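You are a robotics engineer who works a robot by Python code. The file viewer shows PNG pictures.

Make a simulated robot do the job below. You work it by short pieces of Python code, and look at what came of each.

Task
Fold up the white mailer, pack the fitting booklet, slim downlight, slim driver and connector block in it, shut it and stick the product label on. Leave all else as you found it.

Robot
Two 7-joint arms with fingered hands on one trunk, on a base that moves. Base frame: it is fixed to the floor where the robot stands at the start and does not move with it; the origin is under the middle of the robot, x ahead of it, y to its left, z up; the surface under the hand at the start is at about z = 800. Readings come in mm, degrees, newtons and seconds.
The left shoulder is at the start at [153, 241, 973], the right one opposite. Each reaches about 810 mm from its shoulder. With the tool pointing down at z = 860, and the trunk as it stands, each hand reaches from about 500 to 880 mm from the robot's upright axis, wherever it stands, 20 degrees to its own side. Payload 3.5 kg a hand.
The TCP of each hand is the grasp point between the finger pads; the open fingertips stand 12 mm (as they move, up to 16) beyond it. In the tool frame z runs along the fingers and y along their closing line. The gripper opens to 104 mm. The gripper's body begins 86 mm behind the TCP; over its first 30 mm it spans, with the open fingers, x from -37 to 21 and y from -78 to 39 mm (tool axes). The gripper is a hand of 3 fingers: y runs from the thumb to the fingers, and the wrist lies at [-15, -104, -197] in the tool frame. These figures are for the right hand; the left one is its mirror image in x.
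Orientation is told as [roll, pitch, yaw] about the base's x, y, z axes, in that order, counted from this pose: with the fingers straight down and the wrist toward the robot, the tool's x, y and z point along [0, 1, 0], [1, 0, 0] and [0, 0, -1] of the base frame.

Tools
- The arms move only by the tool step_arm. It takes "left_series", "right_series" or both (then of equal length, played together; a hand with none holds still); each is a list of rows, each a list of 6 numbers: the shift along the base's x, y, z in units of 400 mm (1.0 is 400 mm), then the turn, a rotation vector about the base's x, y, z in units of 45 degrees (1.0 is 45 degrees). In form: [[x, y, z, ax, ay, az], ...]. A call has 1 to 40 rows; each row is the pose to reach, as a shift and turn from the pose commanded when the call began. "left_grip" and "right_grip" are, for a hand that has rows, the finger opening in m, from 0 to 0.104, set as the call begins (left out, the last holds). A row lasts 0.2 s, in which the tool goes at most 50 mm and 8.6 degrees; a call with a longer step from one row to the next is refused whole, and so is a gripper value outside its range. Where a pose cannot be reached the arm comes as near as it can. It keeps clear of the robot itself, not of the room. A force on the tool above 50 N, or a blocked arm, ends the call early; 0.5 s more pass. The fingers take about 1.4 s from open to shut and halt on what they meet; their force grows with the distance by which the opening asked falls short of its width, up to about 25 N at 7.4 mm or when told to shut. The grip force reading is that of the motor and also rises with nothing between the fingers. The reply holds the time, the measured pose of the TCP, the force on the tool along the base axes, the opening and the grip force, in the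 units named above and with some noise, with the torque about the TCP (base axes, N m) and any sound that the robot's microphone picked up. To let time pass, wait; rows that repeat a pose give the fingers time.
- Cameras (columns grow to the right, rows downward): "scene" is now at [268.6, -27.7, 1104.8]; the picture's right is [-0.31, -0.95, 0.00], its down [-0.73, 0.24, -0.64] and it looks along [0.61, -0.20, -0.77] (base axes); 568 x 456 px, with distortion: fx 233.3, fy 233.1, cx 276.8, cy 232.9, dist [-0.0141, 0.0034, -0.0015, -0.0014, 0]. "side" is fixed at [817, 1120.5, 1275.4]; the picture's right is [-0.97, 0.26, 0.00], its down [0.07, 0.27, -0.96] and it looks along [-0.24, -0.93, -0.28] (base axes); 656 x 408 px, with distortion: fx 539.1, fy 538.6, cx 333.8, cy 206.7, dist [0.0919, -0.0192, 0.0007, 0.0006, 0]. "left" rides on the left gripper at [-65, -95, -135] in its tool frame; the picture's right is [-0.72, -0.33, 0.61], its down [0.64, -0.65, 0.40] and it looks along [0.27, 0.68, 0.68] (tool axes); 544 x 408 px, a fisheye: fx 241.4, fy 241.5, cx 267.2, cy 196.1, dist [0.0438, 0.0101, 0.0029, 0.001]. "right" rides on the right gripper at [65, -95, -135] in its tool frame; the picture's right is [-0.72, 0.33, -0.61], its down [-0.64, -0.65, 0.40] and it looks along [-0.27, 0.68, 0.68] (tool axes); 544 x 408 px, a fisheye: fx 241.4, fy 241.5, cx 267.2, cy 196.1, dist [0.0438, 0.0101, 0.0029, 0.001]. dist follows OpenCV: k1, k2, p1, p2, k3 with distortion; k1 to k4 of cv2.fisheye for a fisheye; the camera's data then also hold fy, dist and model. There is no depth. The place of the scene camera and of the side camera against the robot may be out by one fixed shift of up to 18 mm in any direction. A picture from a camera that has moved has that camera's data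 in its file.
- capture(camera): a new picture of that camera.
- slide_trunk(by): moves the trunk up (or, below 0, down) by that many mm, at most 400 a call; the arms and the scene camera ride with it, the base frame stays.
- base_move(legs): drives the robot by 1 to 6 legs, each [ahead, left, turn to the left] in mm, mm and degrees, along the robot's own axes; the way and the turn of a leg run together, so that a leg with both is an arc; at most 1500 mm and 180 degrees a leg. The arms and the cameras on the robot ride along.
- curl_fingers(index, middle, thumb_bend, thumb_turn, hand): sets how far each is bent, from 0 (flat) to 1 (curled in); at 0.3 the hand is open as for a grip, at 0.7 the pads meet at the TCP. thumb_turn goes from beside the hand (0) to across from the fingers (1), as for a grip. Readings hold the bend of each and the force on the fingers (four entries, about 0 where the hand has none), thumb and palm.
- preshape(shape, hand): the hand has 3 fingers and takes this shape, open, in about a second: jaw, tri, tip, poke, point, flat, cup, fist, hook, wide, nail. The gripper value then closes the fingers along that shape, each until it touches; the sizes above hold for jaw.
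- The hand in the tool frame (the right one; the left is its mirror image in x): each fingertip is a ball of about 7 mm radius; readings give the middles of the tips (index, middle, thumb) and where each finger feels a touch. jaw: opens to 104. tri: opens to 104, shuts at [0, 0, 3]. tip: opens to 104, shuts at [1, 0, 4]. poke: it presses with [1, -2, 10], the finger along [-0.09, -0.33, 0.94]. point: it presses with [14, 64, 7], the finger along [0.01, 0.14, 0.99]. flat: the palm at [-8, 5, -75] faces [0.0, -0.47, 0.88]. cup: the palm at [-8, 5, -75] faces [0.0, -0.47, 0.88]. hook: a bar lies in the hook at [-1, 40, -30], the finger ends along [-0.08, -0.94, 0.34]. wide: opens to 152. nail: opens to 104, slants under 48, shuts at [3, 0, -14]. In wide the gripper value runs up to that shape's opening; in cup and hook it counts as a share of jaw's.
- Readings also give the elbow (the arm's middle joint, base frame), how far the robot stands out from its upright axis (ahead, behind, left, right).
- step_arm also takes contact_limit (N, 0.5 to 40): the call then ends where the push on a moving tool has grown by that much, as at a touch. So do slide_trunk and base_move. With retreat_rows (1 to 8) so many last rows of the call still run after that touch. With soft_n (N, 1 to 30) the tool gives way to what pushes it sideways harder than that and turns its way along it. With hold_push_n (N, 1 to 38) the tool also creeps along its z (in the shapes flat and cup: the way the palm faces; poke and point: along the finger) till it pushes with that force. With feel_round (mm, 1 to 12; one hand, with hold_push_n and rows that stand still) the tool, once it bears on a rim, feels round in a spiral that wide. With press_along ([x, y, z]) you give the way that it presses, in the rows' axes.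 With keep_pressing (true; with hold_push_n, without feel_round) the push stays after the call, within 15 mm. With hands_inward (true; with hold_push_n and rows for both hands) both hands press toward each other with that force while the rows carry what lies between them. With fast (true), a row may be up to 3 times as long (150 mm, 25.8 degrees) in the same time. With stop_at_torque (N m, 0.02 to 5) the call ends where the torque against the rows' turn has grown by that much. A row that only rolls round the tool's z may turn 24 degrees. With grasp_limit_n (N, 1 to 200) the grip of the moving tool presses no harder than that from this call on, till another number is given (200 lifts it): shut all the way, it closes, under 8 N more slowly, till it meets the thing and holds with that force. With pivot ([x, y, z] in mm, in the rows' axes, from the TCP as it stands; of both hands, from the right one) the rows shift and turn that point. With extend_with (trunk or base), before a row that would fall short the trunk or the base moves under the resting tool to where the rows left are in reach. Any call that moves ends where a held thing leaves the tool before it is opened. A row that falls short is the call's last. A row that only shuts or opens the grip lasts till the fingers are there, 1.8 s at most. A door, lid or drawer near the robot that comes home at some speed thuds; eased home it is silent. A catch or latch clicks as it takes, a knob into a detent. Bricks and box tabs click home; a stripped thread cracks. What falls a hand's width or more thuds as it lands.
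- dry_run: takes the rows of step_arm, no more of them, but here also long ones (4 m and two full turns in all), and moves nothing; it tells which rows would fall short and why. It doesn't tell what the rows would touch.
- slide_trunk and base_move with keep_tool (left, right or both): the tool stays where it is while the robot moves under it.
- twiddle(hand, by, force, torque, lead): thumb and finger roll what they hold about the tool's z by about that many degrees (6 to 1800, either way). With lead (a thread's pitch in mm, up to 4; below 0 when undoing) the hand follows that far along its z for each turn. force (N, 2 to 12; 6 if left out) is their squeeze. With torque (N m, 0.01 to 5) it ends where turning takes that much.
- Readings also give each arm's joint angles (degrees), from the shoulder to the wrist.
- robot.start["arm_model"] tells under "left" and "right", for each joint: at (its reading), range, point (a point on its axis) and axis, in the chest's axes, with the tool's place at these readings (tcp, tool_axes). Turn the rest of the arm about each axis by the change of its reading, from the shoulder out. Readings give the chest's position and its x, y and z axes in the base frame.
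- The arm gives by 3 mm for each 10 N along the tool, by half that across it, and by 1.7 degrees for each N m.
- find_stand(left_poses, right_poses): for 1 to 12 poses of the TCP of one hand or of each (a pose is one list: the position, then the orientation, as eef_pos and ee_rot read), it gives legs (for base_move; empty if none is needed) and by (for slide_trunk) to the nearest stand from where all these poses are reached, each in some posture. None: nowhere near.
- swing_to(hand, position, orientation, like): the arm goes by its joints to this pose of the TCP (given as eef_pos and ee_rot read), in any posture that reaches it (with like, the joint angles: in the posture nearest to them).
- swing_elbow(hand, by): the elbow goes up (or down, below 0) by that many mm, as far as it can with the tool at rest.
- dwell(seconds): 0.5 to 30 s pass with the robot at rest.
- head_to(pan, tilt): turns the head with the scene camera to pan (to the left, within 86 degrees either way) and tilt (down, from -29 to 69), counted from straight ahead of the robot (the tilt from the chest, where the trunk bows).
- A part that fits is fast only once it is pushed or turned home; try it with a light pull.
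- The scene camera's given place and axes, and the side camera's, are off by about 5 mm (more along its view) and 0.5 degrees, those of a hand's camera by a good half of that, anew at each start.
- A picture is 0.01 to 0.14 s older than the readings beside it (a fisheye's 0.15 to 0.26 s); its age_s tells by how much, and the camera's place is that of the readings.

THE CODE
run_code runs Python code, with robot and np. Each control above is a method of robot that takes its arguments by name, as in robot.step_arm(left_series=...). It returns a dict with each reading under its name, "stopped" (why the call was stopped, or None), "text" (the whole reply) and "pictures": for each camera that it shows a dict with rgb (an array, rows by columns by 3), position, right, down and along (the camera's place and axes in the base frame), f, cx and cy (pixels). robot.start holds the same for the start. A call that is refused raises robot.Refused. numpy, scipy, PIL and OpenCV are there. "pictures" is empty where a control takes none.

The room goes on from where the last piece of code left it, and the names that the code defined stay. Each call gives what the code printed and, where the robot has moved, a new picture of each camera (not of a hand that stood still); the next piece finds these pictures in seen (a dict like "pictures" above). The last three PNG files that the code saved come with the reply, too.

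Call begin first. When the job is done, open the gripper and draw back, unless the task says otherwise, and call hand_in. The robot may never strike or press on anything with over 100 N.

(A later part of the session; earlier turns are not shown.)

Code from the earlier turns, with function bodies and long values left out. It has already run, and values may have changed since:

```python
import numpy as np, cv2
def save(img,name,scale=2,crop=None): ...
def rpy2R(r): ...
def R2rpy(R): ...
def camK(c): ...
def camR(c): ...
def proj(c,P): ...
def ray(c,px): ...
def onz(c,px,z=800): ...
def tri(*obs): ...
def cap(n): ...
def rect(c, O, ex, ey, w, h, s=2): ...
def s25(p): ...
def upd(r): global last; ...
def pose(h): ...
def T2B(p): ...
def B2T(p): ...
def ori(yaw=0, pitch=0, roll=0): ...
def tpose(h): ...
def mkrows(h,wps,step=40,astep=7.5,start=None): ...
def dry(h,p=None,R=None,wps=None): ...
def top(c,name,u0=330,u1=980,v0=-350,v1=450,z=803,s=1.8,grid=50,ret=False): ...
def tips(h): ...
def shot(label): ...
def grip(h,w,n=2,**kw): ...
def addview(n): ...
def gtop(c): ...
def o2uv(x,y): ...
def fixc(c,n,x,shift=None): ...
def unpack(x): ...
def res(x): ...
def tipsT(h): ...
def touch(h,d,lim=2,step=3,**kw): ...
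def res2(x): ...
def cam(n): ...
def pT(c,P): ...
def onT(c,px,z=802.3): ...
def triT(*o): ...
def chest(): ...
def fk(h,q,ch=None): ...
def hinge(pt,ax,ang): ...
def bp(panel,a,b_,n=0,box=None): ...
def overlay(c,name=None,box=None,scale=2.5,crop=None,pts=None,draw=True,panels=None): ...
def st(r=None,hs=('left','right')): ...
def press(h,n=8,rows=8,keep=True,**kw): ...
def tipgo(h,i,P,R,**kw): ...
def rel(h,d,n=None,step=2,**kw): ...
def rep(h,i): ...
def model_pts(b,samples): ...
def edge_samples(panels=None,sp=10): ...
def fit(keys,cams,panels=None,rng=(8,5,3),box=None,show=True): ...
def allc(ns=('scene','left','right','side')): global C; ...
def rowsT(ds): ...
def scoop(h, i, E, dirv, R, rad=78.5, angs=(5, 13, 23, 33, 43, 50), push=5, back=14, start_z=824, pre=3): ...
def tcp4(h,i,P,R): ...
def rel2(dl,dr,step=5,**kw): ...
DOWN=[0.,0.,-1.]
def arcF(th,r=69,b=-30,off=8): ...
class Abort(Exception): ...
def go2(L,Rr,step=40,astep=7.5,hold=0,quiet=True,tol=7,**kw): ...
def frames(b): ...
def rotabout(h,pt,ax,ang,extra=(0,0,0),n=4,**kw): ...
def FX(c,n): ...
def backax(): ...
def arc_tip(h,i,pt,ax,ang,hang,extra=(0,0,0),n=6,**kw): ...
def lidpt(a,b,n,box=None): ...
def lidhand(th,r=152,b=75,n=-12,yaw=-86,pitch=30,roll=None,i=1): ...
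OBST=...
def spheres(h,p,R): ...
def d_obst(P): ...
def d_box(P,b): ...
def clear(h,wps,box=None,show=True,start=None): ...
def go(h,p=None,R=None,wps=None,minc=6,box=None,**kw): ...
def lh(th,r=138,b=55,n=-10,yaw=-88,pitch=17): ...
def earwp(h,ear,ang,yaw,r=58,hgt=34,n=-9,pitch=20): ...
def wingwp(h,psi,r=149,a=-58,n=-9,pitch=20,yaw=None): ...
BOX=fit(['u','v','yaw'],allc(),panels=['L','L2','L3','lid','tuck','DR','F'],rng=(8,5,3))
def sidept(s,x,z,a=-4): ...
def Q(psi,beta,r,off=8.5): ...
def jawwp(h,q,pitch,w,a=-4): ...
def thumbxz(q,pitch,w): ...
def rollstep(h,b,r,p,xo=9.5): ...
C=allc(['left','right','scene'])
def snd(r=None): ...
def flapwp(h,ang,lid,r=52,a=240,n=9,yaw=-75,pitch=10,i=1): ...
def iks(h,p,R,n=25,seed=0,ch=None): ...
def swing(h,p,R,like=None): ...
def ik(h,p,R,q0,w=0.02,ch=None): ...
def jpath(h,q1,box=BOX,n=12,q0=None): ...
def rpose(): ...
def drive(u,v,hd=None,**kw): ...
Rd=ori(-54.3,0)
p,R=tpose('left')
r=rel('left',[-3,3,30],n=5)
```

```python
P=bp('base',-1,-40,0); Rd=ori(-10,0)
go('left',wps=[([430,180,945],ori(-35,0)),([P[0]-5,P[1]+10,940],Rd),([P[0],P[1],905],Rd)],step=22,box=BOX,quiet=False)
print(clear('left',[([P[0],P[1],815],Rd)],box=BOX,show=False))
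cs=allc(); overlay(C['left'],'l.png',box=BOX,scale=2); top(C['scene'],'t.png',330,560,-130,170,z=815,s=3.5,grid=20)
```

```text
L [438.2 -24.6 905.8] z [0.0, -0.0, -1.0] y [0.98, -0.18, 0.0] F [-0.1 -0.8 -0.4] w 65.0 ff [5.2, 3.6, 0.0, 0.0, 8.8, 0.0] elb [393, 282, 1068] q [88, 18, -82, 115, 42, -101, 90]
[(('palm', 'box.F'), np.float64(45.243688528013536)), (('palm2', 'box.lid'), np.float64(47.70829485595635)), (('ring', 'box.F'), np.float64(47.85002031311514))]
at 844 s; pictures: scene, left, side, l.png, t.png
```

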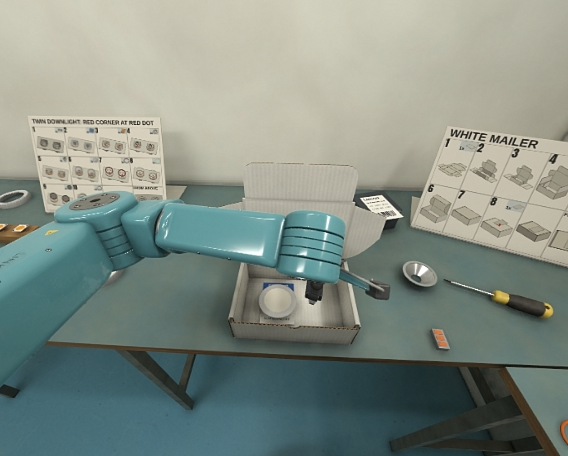

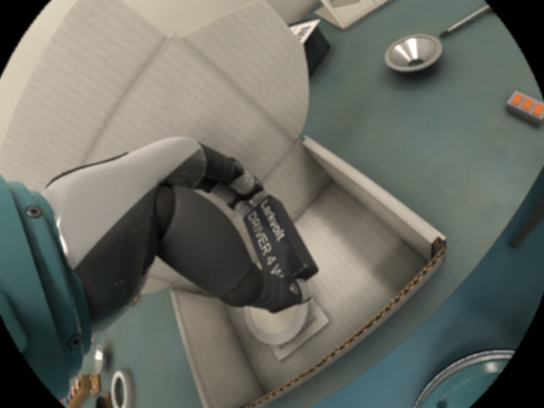

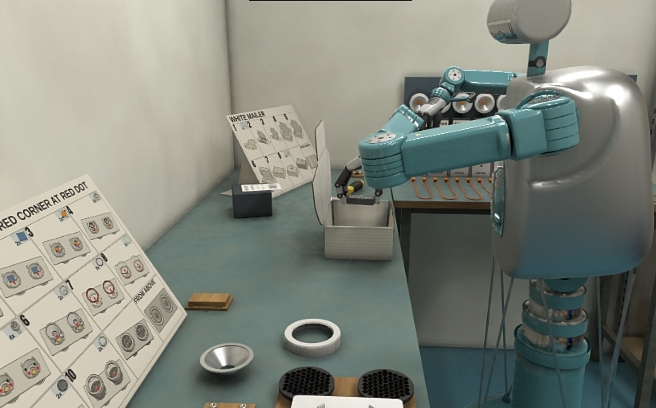

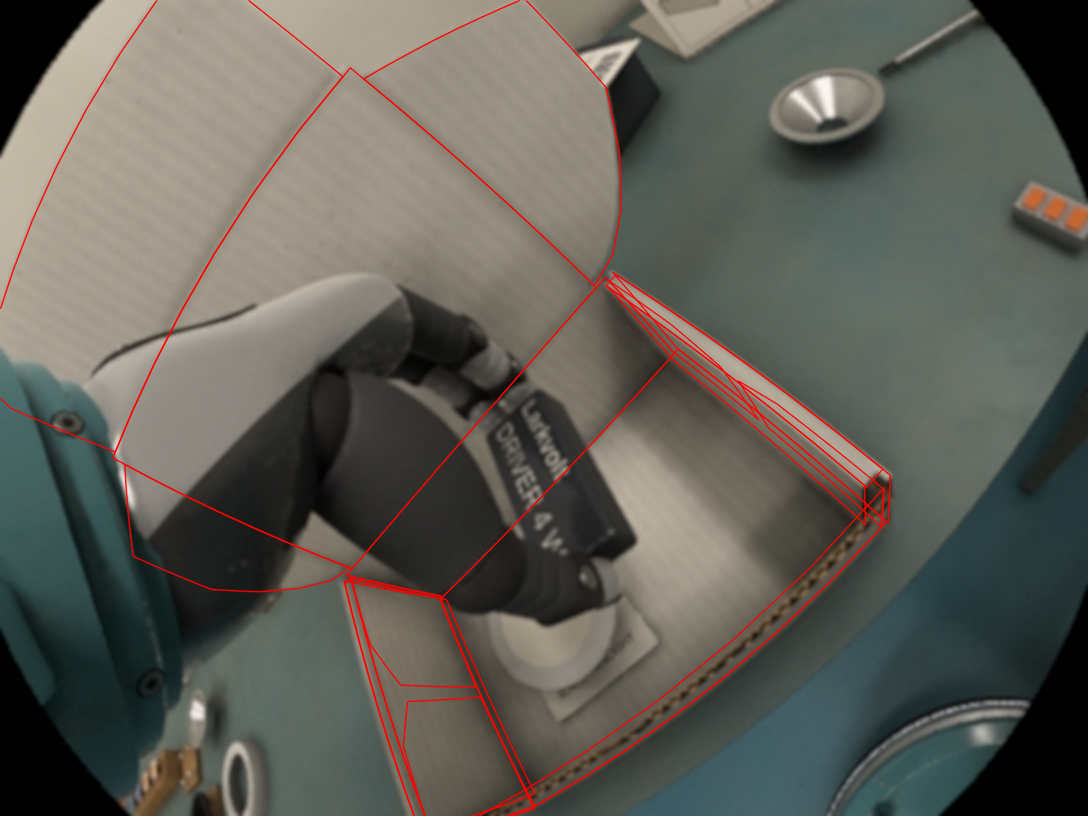

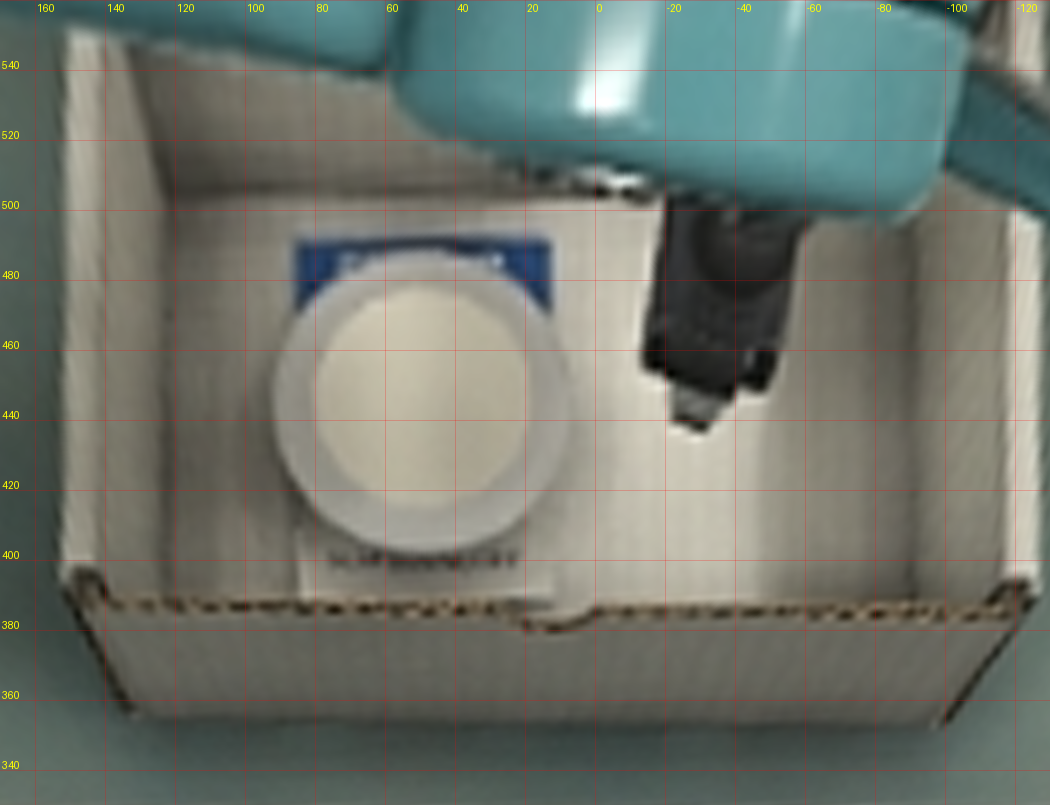

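```python
r=go('left',wps=[([437,-23,840],Rd)],step=6,box=BOX,contact_limit=2.5,quiet=False,minc=2)
assert not r['stopped']
r=go('left',wps=[([437,-23,813],Rd)],step=2.5,box=BOX,contact_limit=2.5,quiet=False,minc=2)
assert tpose('left')[0][2]<820
r=grip('left',76,4,grasp_limit_n=200); st(r,('left',))
r=rel('left',[0,0,30],n=6); p,R=tpose('left')
go('left',wps=[(p+[-2,0,85],R),([420,120,960],ori(-40,0)),([400,260,970],ori(-70,5))],step=22,box=BOX,quiet=False,minc=2)
go('right',wps=[([360,-290,885],ori(90,0))],step=25,box=BOX,quiet=False,grip=60)
cs=allc(); top(C['scene'],'t.png',330,560,-130,170,z=815,s=3.5,grid=20)
top(C['right'],'t2.png',330,430,-340,-230,z=812,s=8,grid=10);top(C['scene'],'t3.png',330,430,-340,-230,z=812,s=8,grid=10)
```

```text
L [436.1 -24.2 838.4] z [0.01, 0.0, -1.0] y [0.99, -0.17, 0.01] F [-0.1  0.5 -0.5] w 64.7 ff [5.1, 4.0, 0.0, 0.0, 9.0, 0.0] elb [384, 285, 1034] q [81, 18, -89, 112, 34, -95, 93]
STOPPED: stopped in row 11 (left hand): the force on the tool changed by as much as was asked; the commanded pose now lies on the row's line, as far along as the tool go
L [437.8 -24.  816.3] z [-0.0, -0.0, -1.0] y [0.98, -0.17, -0.0] F [-0.1  0.4  1. ] w 64.7 ff [5.1, 4.4, 0.1, 0.0, 9.0, 0.0] elb [381, 286, 1026] q [80, 19, -91, 111, 32, -92, 94]
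L [437.7 -23.6 815.8] z [-0.01, -0.0, -1.0] y [0.99, -0.17, -0.01] F [0.7 0.2 0.6] w 76.1 ff [0.0, 0.0, 0.0, 0.1, 0.0, 0.0] elb [382, 289, 1025] q [80, 19, -91, 110, 32, -92, 94]
L [402.  258.1 969.4] z [0.04, -0.08, -1.0] y [0.34, -0.94, 0.09] F [0.4 0.1 0.3] w 75.3 ff [0.0, 0.1, 0.0, 0.0, 0.0, 0.0] elb [168, 567, 1141] q [81, 94, -65, 130, 112, -54, -27]
R [ 360.1 -289.9  886.9] z [0.0, 0.0, -1.0] y [-0.0, 1.0, 0.0] F [0.5 0.3 0.3] w 58.3 ff [0.1, 0.0, 0.1, 0.1, 0.1, 0.1] elb [108, -475, 1089] q [84, 61, -76, 97, 116, -77, -72]
at 860 s; pictures: scene, right, left, side, t.png, t2.png, t3.png
```

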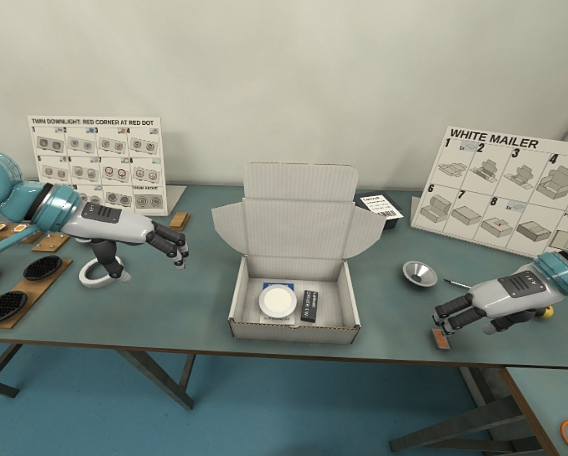

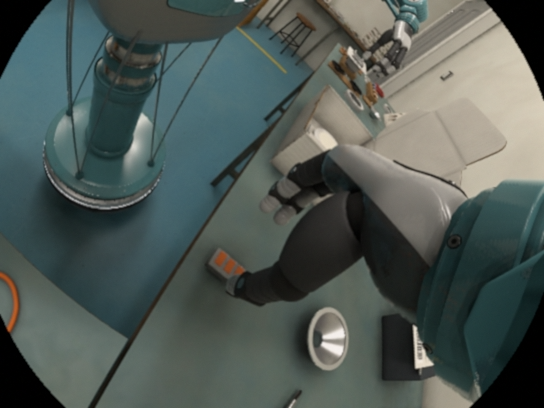

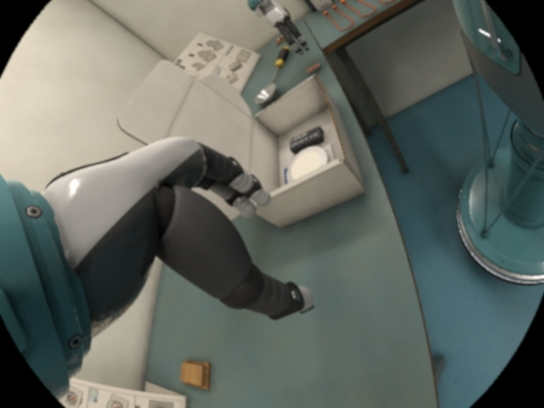

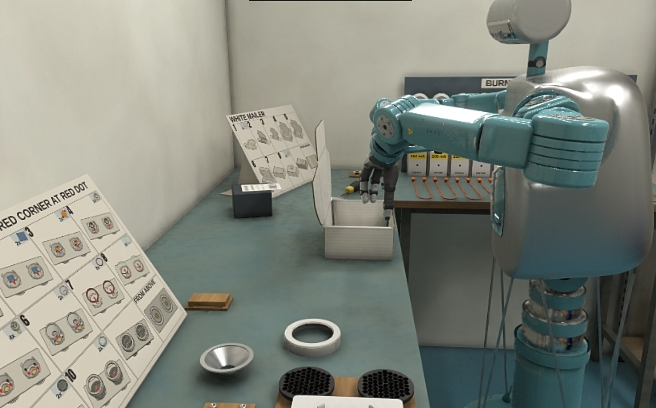

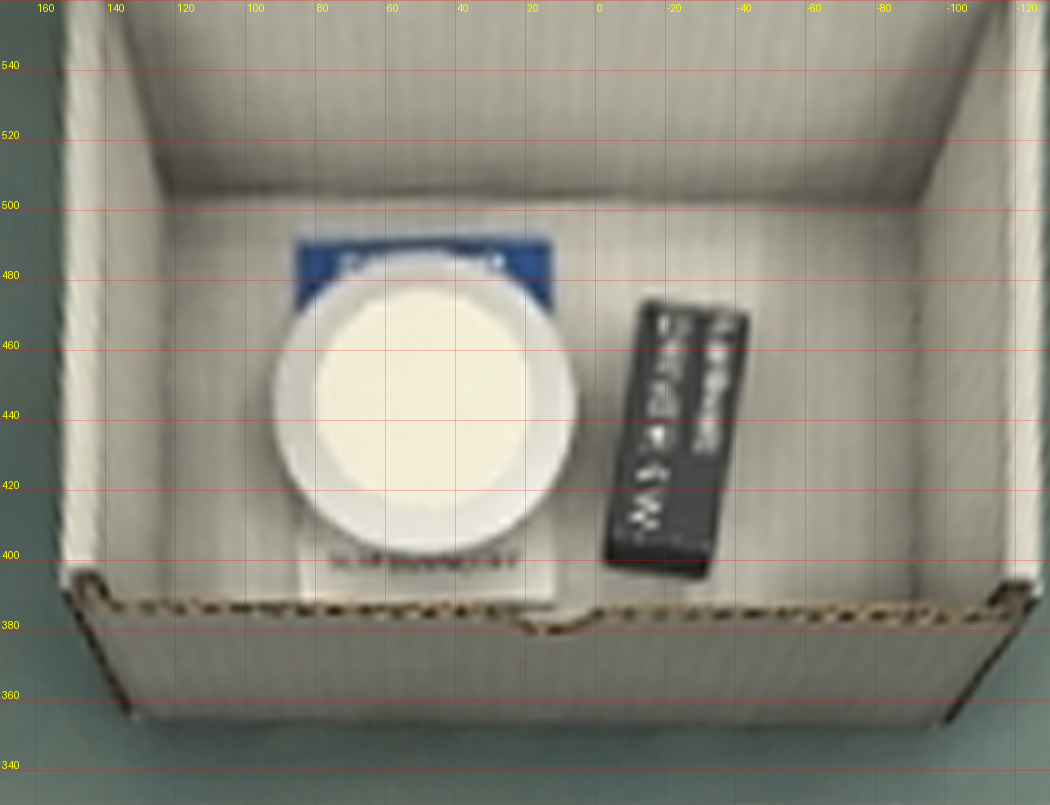

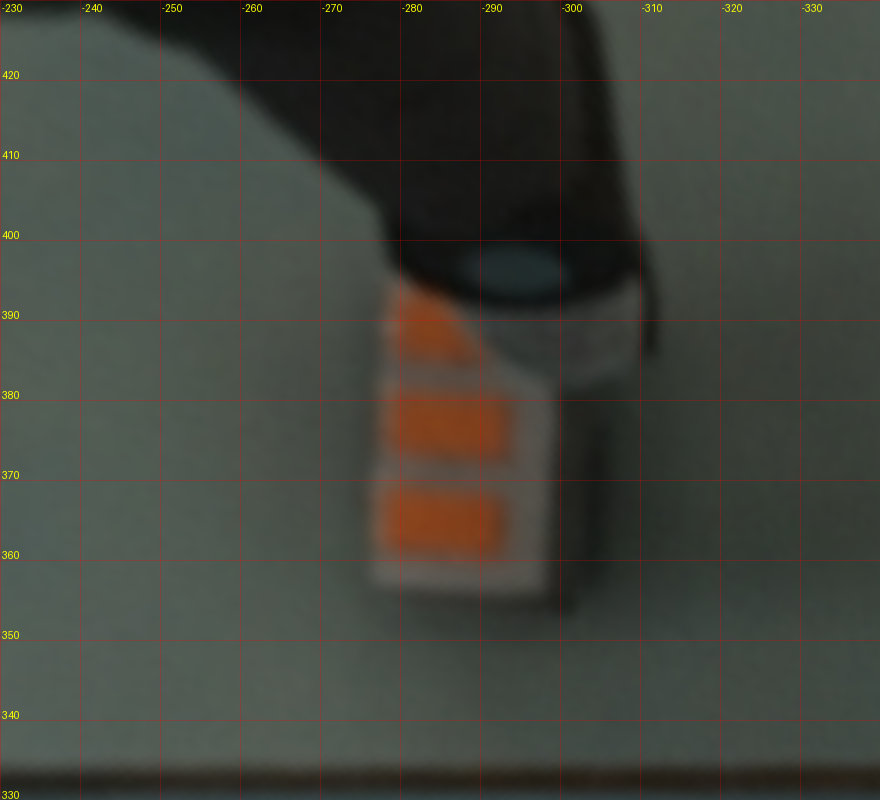

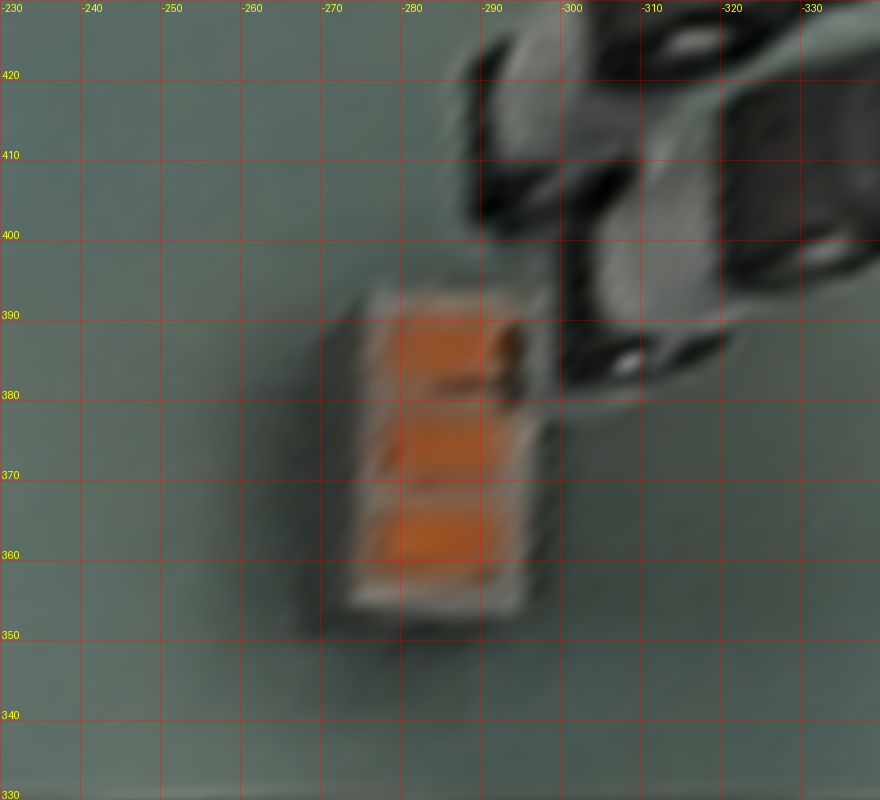

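```python
OBST.pop('conn',None); Rc=ori(-4,0); Pc=np.array([376,-287.5,0])+Rc@np.array([1.8,0,0])
go('right',wps=[([Pc[0],Pc[1],880],Rc)],step=25,box=BOX,quiet=False,grip=62)
go('right',wps=[([Pc[0],Pc[1],836],Rc)],step=8,box=BOX,quiet=False)
cs=allc(['right']); top(C['right'],'t2.png',330,430,-340,-230,z=812,s=8,grid=10); print(np.round(tipsT('right'),1))
```

```text
R [ 375.4 -285.2  877.7] z [-0.0, 0.0, -1.0] y [1.0, -0.08, -0.0] F [-0.3 -0.1  0.5] w 61.5 ff [0.0, 0.0, 0.1, 0.1, 0.0, 0.0] elb [71, -490, 1093] q [82, 69, -81, 131, 47, -68, 61]
R [ 374.  -286.1  836. ] z [-0.0, -0.0, -1.0] y [1.0, -0.07, -0.0] F [ 0.2 -0.4 -0.1] w 61.5 ff [0.0, 0.0, 0.1, 0.0, 0.0, 0.1] elb [70, -486, 1079] q [77, 68, -84, 128, 40, -63, 63]
[[ 412.4 -282.6  832. ]
 [ 411.4 -299.8  832.4]
 [ 335.2 -283.6  832.7]]
at 864 s; pictures: scene, right, side, t2.png
```

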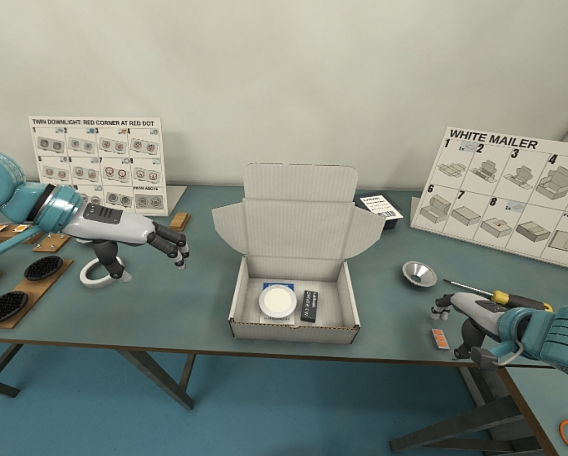

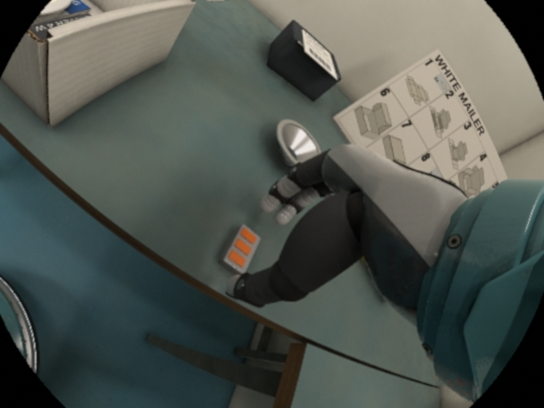

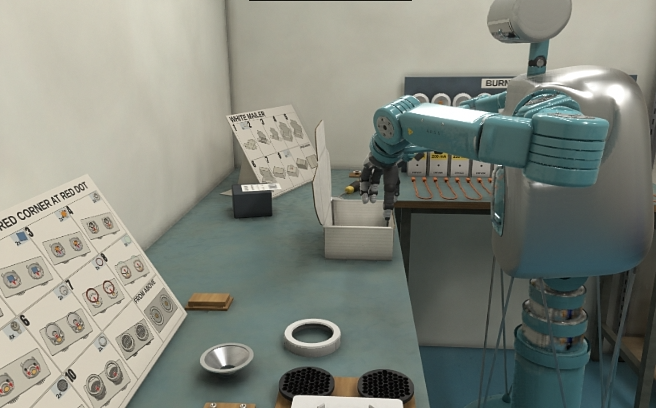

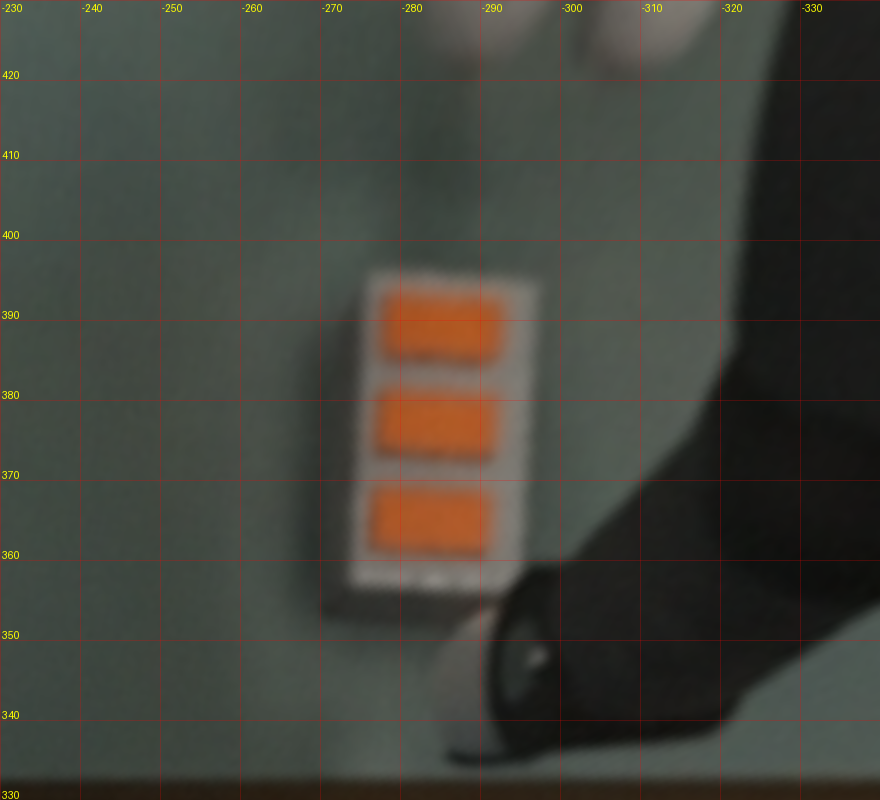

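```python
p,R=tpose('right'); r=rel('right',np.array([377,-284.7,812.5])-p,step=3,contact_limit=2.5); st(r,('right',)); print(np.round(tipsT('right'),1))
r=grip('right',0,6,grasp_limit_n=8); st(r,('right',)); print(r['right_touch'],tips('right'))
r=rel('right',[0,0,25],n=5); st(r,('right',))
cs=allc(['right']); save(C['right'],'r.png',scale=5,crop=(190,160,350,320))
```

```text
R [ 378.6 -284.3  812.4] z [-0.0, -0.0, -1.0] y [1.0, -0.07, -0.0] F [-0.2 -0.4  1.2] w 61.5 ff [0.0, 0.5, 0.0, 0.0, 0.0, 0.0] elb [76, -483, 1065] q [74, 66, -85, 125, 36, -61, 65]
[[ 417.  -280.7  808.4]
 [ 416.1 -298.   808.9]
 [ 339.9 -281.8  809.1]]
R [ 378.4 -284.5  812.2] z [-0.0, -0.0, -1.0] y [1.0, -0.07, -0.0] F [ 0.1 -0.6  0.7] w 35.5 ff [5.8, 2.5, 0.0, 0.0, 8.1, 0.1] elb [76, -483, 1065] q [74, 66, -85, 125, 36, -61, 65]
[[5.6, 17.9, 4.3], [-11.1, 18.3, 3.3], [-0.3, -22.1, 3.1]] [[  5.8  23.2   3.6]
 [-10.9  24.    3.2]
 [  0.4 -26.8   3.3]]
R [ 378.7 -284.5  839.2] z [-0.0, -0.0, -1.0] y [1.0, -0.07, -0.0] F [ 0.  -0.7 -0.6] w 35.5 ff [5.7, 2.4, 0.0, 0.1, 8.2, 0.0] elb [74, -483, 1077] q [76, 67, -83, 127, 40, -64, 63]
at 871 s; pictures: scene, right, side, r.png
```

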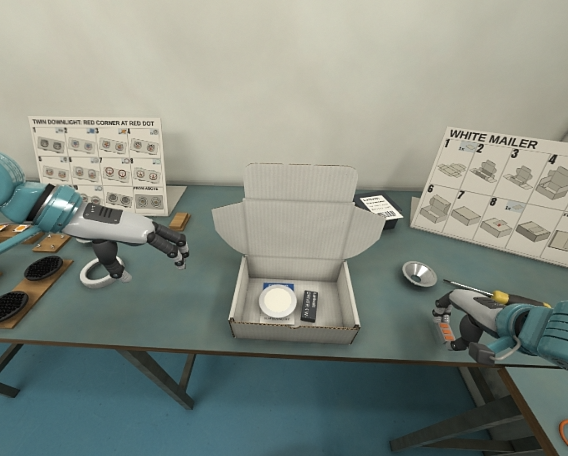

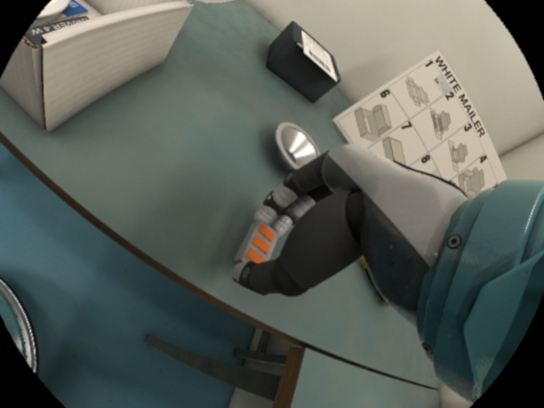

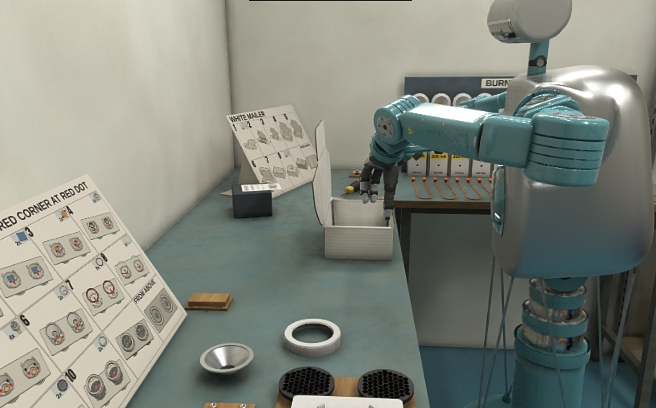

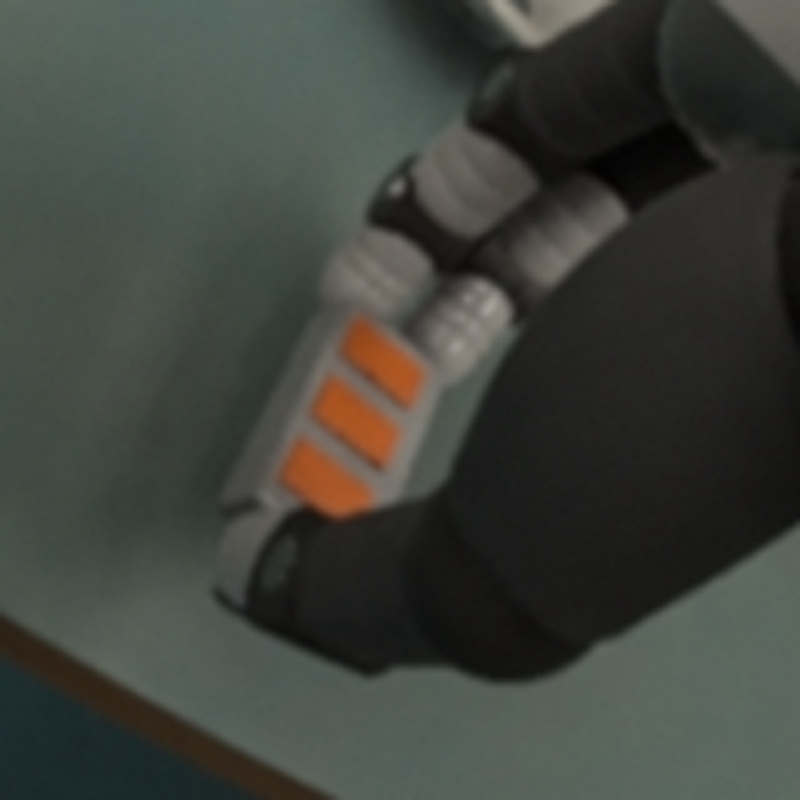

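```python
Rc=ori(-8,0)
go('right',wps=[([380,-280,930],Rc),([435,-70,935],Rc),([438,-58,905],Rc)],step=25,box=BOX,quiet=False)
r=go('right',wps=[([438,-58,838],Rc)],step=6,box=BOX,contact_limit=2.5,quiet=False,minc=2)
assert not r['stopped']
r=go('right',wps=[([438,-58,812],Rc)],step=2.5,box=BOX,contact_limit=2.5,quiet=False,minc=2)
assert tpose('right')[0][2]<819
r=grip('right',50,4,grasp_limit_n=200); st(r,('right',))
r=rel('right',[0,0,30],n=6); p,R=tpose('right')
go('right',wps=[(p+[-2,0,85],R),([400,-160,950],ori(40,0)),([380,-230,960],ori(75,5))],step=22,box=BOX,quiet=False,minc=2)
cs=allc(); top(C['scene'],'t.png',330,560,-130,170,z=815,s=3.5,grid=20)
b=fit(['u','v','yaw'],cs,rng=(4,3,2),panels=['base','F','L','R','DL','DR'])
overlay(C['scene'],'s.png',box=b,scale=3.5,crop=(170,140,420,360));
```

```text
R [440.5 -59.2 902.5] z [0.01, 0.01, -1.0] y [0.99, -0.13, 0.01] F [-0.4  0.4 -0.5] w 35.5 ff [5.6, 2.4, 0.0, 0.1, 8.0, 0.0] elb [261, -333, 1077] q [90, 20, -85, 115, 43, -94, 86]
R [436.  -57.1 839.8] z [-0.0, -0.0, -1.0] y [0.99, -0.14, -0.0] F [-0.5  0.6 -0.1] w 34.8 ff [4.9, 2.3, 0.0, 0.0, 7.2, 0.1] elb [257, -325, 1041] q [83, 20, -90, 112, 36, -90, 88]
STOPPED: stopped in row 12 (right hand): the force on the tool changed by as much as was asked; the commanded pose now lies on the row's line, as far along as the tool g
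R [438.1 -57.3 814.2] z [-0.0, -0.0, -1.0] y [0.99, -0.14, -0.0] F [ 0.9 -0.6  0.1] w 34.7 ff [6.2, 2.4, 0.1, 0.1, 7.9, 0.2] elb [253, -327, 1033] q [82, 19, -92, 110, 33, -87, 89]
R [438.1 -57.3 814.1] z [-0.0, -0.0, -1.0] y [0.99, -0.14, -0.0] F [-0.3 -0.3  0.7] w 50.6 ff [0.0, 0.2, 0.0, 0.1, 0.1, 0.0] elb [253, -327, 1033] q [82, 19, -92, 110, 33, -87, 89]
R [ 381.8 -233.1  960.3] z [0.02, 0.09, -1.0] y [0.26, 0.96, 0.09] F [ 0.1 -1.2 -0.6] w 50.6 ff [0.0, 0.0, 0.0, 0.0, 0.1, 0.0] elb [117, -474, 1096] q [87, 60, -68, 105, 115, -70, -46]
{'u': 437.9, 'v': 15.6, 'yaw': -0.6} n [55, 9, 19, 28] med 0.51
at 887 s; pictures: scene, right, side, t.png, s.png
```

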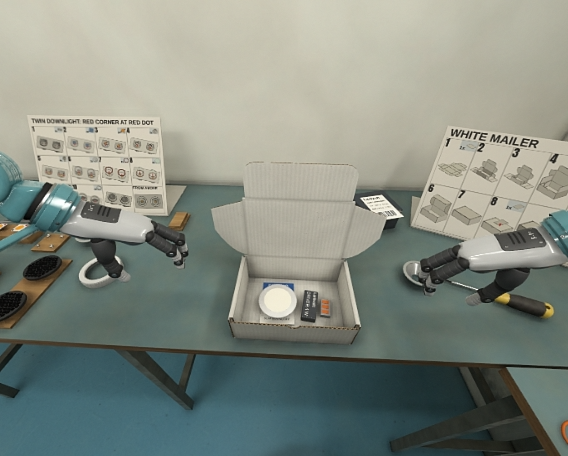

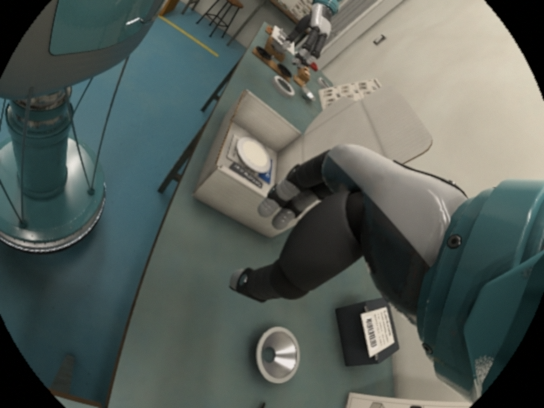

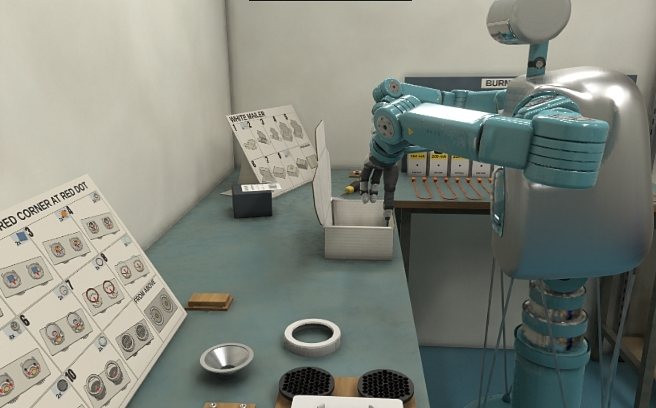

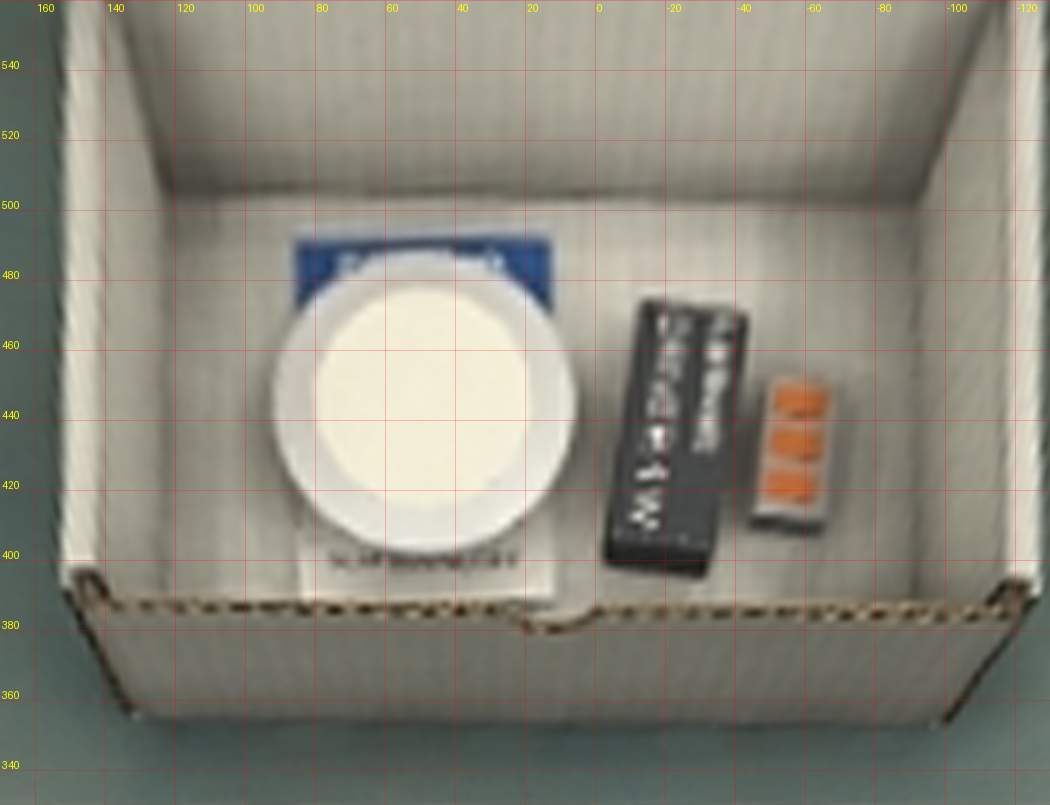

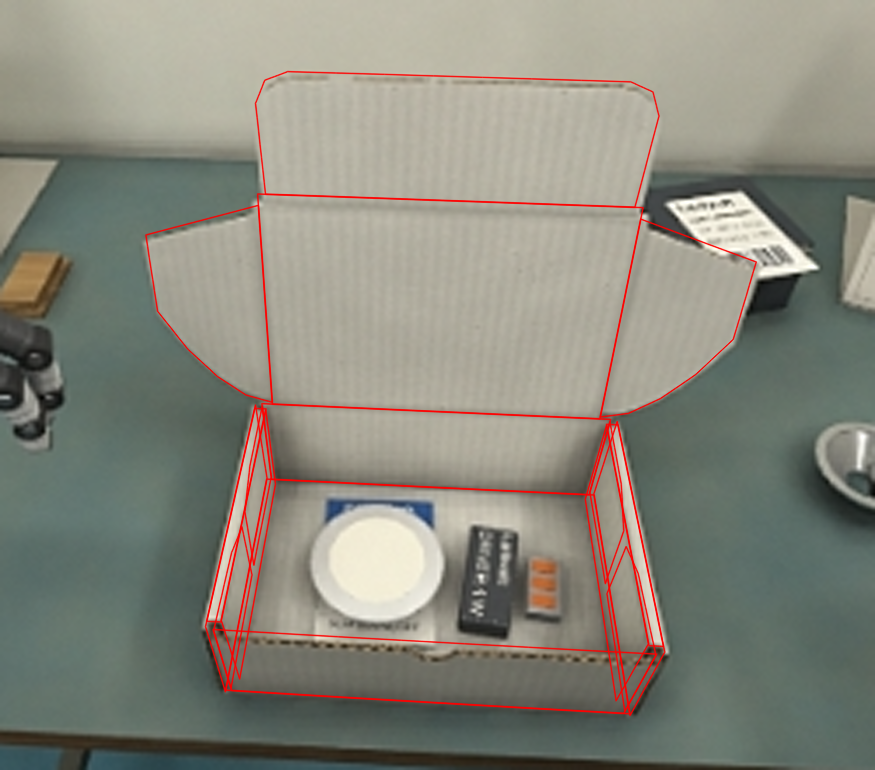

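```python
BOX.update(u=438.2,v=15,yaw=-0.55,tuck=8)
grip('right',0,6); print(tips('right'))
def dfwp(h,ang,lid,r=50,a=243,yaw=90,pitch=48):
    s=1 if h=='left' else -1; k='DL' if s==1 else 'DR'; b=dict(BOX,**{k:ang,'lid':lid})
    P0=bp(k,a,s*(107.5+r),0,b); n=bp(k,a,s*(107.5+r),-1,b)-P0; R=ori(-s*yaw,pitch)
    T=tips(h)@R.T; c=T[:2].mean(0); lead=min(((T-c)@n))
    return (P0+n*(8.3-lead)-c,R)
DF=[(-15,-8,92),(0,-8,92),(15,0,90),(35,10,88),(60,11,85),(80,9,82),(95,6,80),(110,-1,78),(122,-6,76)]
Wd=[dfwp('right',a,l,yaw=y) for a,l,y in DF]
for (a,l,y),w in zip(DF,Wd): print(a,np.round(w[0]),[(k,round(v)) for k,v in clear('right',[w],box=dict(BOX,DR=max(a,0),lid=l),start=w,show=False)])
pre=[(np.array([450,-290,990.]),ori(85,35)),(Wd[0][0]+[0,-70,10],Wd[0][1])]
print(dry('right',wps=pre+Wd)['text'][:300])
for o in iks('right',*Wd[0],n=16)[:5]: print(o)
```

```text
[[  5.9   3.6   4.2]
 [-11.9   0.7   1.7]
 [ -1.6  -1.6   1. ]]
-15 [ 556. -141.  962.] [(('palm2', 'box.DR'), 31), (('palm', 'box.DR'), 64), (('palm2', 'box.lid'), 85)]
0 [ 544. -147.  964.] [(('palm2', 'box.DR'), 32), (('palm', 'box.DR'), 66), (('palm2', 'box.lid'), 89)]
15 [ 519. -150.  968.] [(('palm2', 'box.DR'), 40), (('palm', 'box.DR'), 73), (('palm2', 'box.lid'), 92)]
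35 [ 485. -147.  964.] [(('palm2', 'box.DR'), 50), (('palm', 'box.DR'), 83), (('palm2', 'box.lid'), 90)]
60 [ 463. -134.  961.] [(('palm2', 'box.DR'), 57), (('palm2', 'box.lid'), 81), (('palm2', 'box.tuck'), 85)]
80 [ 455. -117.  961.] [(('palm2', 'box.DR'), 57), (('palm2', 'box.lid'), 71), (('palm2', 'box.tuck'), 75)]
95 [ 455. -102.  963.] [(('palm2', 'box.DR'), 54), (('palm2', 'box.lid'), 64), (('palm2', 'box.tuck'), 66)]
110 [466. -87. 970.] [(('palm2', 'box.DR'), 52), (('palm2', 'box.lid'), 59), (('palm2', 'box.tuck'), 61)]
122 [477. -77. 973.] [(('palm2', 'box.DR'), 52), (('palm2', 'box.lid'), 58), (('palm2', 'box.tuck'), 59)]
right hand would fall short: row 6, 7, 8, 9, 10 (row 6: the arm is stretched; short by 23.0 mm and 2.0 degrees; another posture of the arm reaches the last pose; with extend_with the robot looks for a place from which the rows are in reach)
right fingertips at the last pose, as now bent (base frame)
at 891 s; pictures: scene, right, side
```

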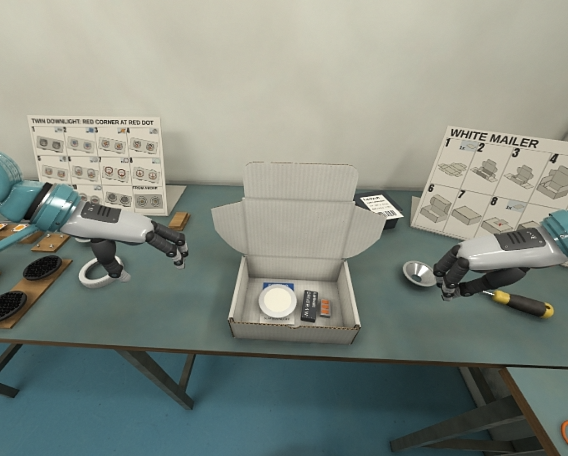

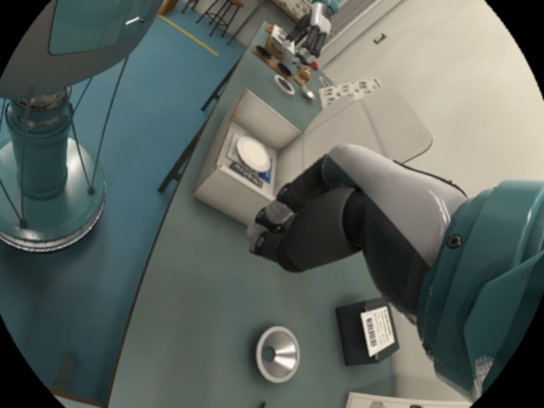

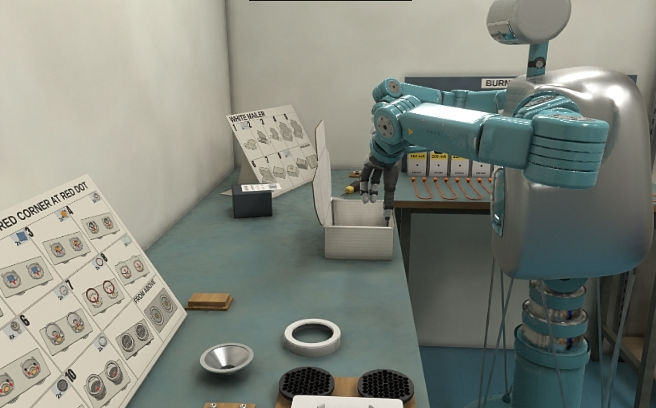

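```python
go('right',wps=[([330,-320,980],ori(70,20))],step=25,box=BOX,grip=8)
drive(0,15,0)
upd(robot.head_to(pan=0,tilt=42))
print(tips('right'))
Wd=[dfwp('right',a,l,yaw=y) for a,l,y in DF]
pre=[(np.array([470,-290,990.]),ori(85,35)),(Wd[0][0]+[0,-70,10],Wd[0][1])]
print(dry('right',wps=pre+Wd)['text'][:200])
Rh=ori(-25,0)
print(dry('left',wps=[([420,120,950],ori(-45,0)),([424,-21,920],Rh),([424,-21,828],Rh)])['text'][:200])
cs=allc(); b=fit(['u','v','yaw'],cs,rng=(4,3,2),panels=['base','F','L','R','DL','DR'])
overlay(C['scene'],'s.png',box=b,scale=3.5,crop=(150,150,400,380));
```

```text
robot [ 1.4 15.3 -0.1]
L [392.5 301.9 970.6] z [0.05, -0.07, -1.0] y [0.52, -0.85, 0.09] F [-0.5 -0.3  0.2] w 75.3 ff [0.1, 0.0, 0.0, 0.0, 0.1, 0.0] elb [101, 563, 1140] q [81, 94, -65, 130, 112, -54, -27]
R [ 437.6 -279.8  980.3] z [0.04, 0.34, -0.94] y [0.13, 0.93, 0.34] F [-0.8 -0.4  0.8] w 6.0 ff [0.1, 0.1, 0.1, 0.1, 0.0, 0.1] elb [159, -518, 1111] q [74, 81, -60, 104, 138, -68, -69]
[[  6.7  11.2   4. ]
 [-11.1  10.4   4. ]
 [  1.  -11.6   3.5]]
every row is in reach
right fingertips at the last pose, as now bent (base frame): [[427.0, -214.0, 974.0], [442.0, -223.0, 974.0], [424.0, -231.0, 958.0]]
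every row is in reach
left fingertips at the last pose, as now bent (base frame): [[425.0, -185.0, 823.0], [437.0, -173.0, 823.0], [363.0, -119.0, 824.0]]
{'u': 438.9, 'v': 15.2, 'yaw': -0.6} n [60, 7, 33, 24] med 0.79
at 895 s; pictures: scene, right, left, side, s.png
```

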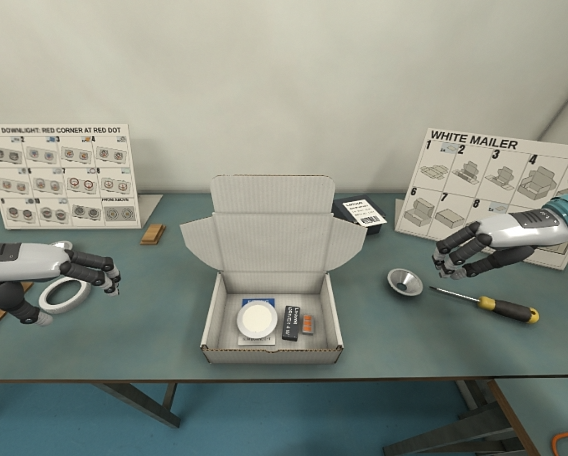

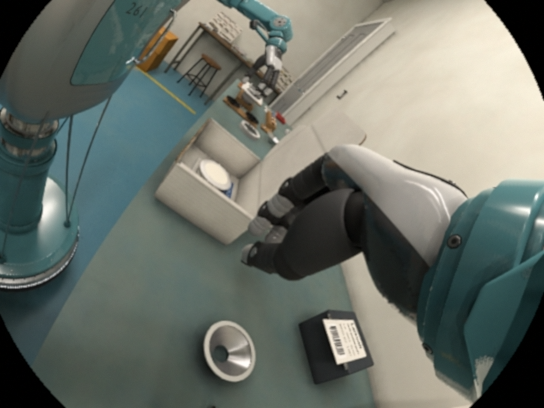

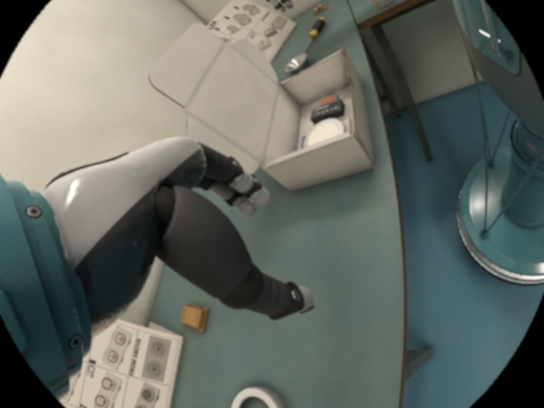

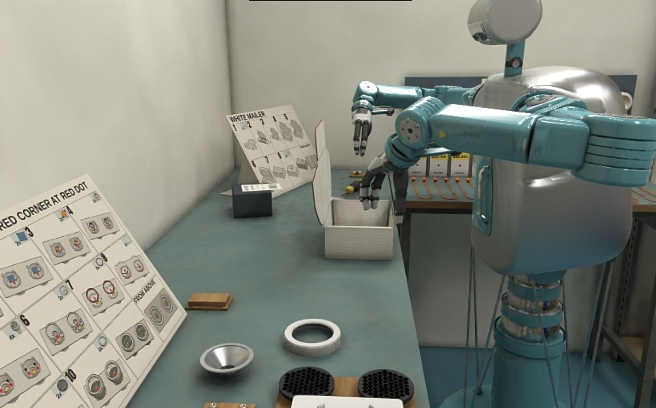

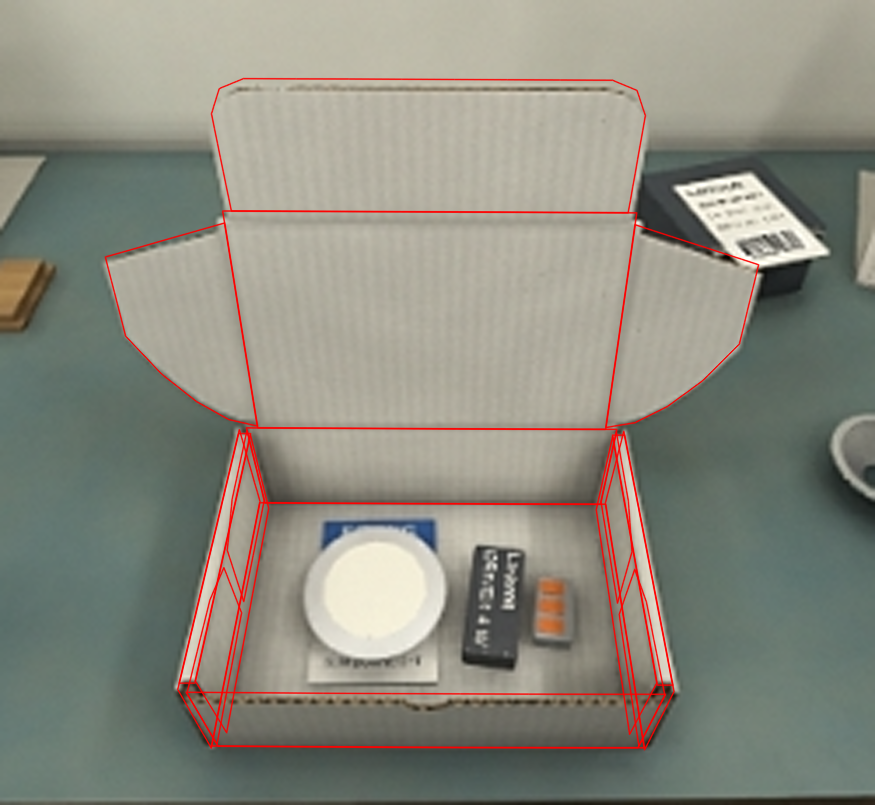

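```python
BOX.update(u=438.6,v=15,yaw=-0.6,tuck=12)
Rh=ori(-20,0)
go('left',wps=[([420,120,950],ori(-45,0)),([428,-23,920],Rh),([428,-23,850],Rh)],step=22,box=BOX,grip=14,quiet=False)
go('left',wps=[([428,-23,826],Rh)],step=3,box=BOX,contact_limit=2.5,quiet=False,minc=2); print(np.round(tipsT('left'),1))
r=press('left',14,rows=10,press_along=DOWN)
go('right',wps=pre+Wd[:1],step=20,box=BOX,quiet=False)
cs=allc(); overlay(C['right'],'r.png',box=BOX,scale=2);
```

```text
L [428.2 -24.1 849.4] z [-0.0, 0.0, -1.0] y [0.94, -0.34, -0.01] F [ 0.1  0.  -0.2] w 13.0 ff [0.1, 0.0, 0.0, 0.1, 0.0, 0.0] elb [369, 301, 1020] q [80, 14, -88, 118, 34, -91, 80]
STOPPED: stopped in row 8 (left hand): the force on the tool changed by as much as was asked; the commanded pose now lies on the row's line, as far along as the tool got
L [428.2 -23.9 832.5] z [0.01, -0.0, -1.0] y [0.94, -0.35, 0.01] F [ 0.1 -0.5  0.1] w 14.2 ff [0.4, 0.1, 0.0, 0.1, 0.2, 0.1] elb [365, 305, 1014] q [78, 15, -89, 118, 31, -89, 80]
[[438.7 -35.  827.8]
 [445.6 -18.6 828.6]
 [414.1 -18.5 829.2]]
L [428.  -23.7 833.8] z [0.01, -0.01, -1.0] y [0.94, -0.35, 0.01] F [-0.6  1.9 14.3] w 13.7 ff [0.0, 0.0, 0.0, 0.1, 15.0, 0.0] elb [366, 309, 1010] q [78, 15, -89, 118, 31, -89, 80]
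R [ 556.1 -147.9  957.9] z [-0.03, 0.74, -0.67] y [-0.02, 0.67, 0.74] F [-0.2  0.9  0.2] w 6.0 ff [0.0, 0.1, 0.0, 0.0, 0.0, 0.0] elb [303, -400, 1000] q [66, 39, -45, 64, 141, -80, -84]
at 907 s; pictures: scene, right, left, side, r.png
```

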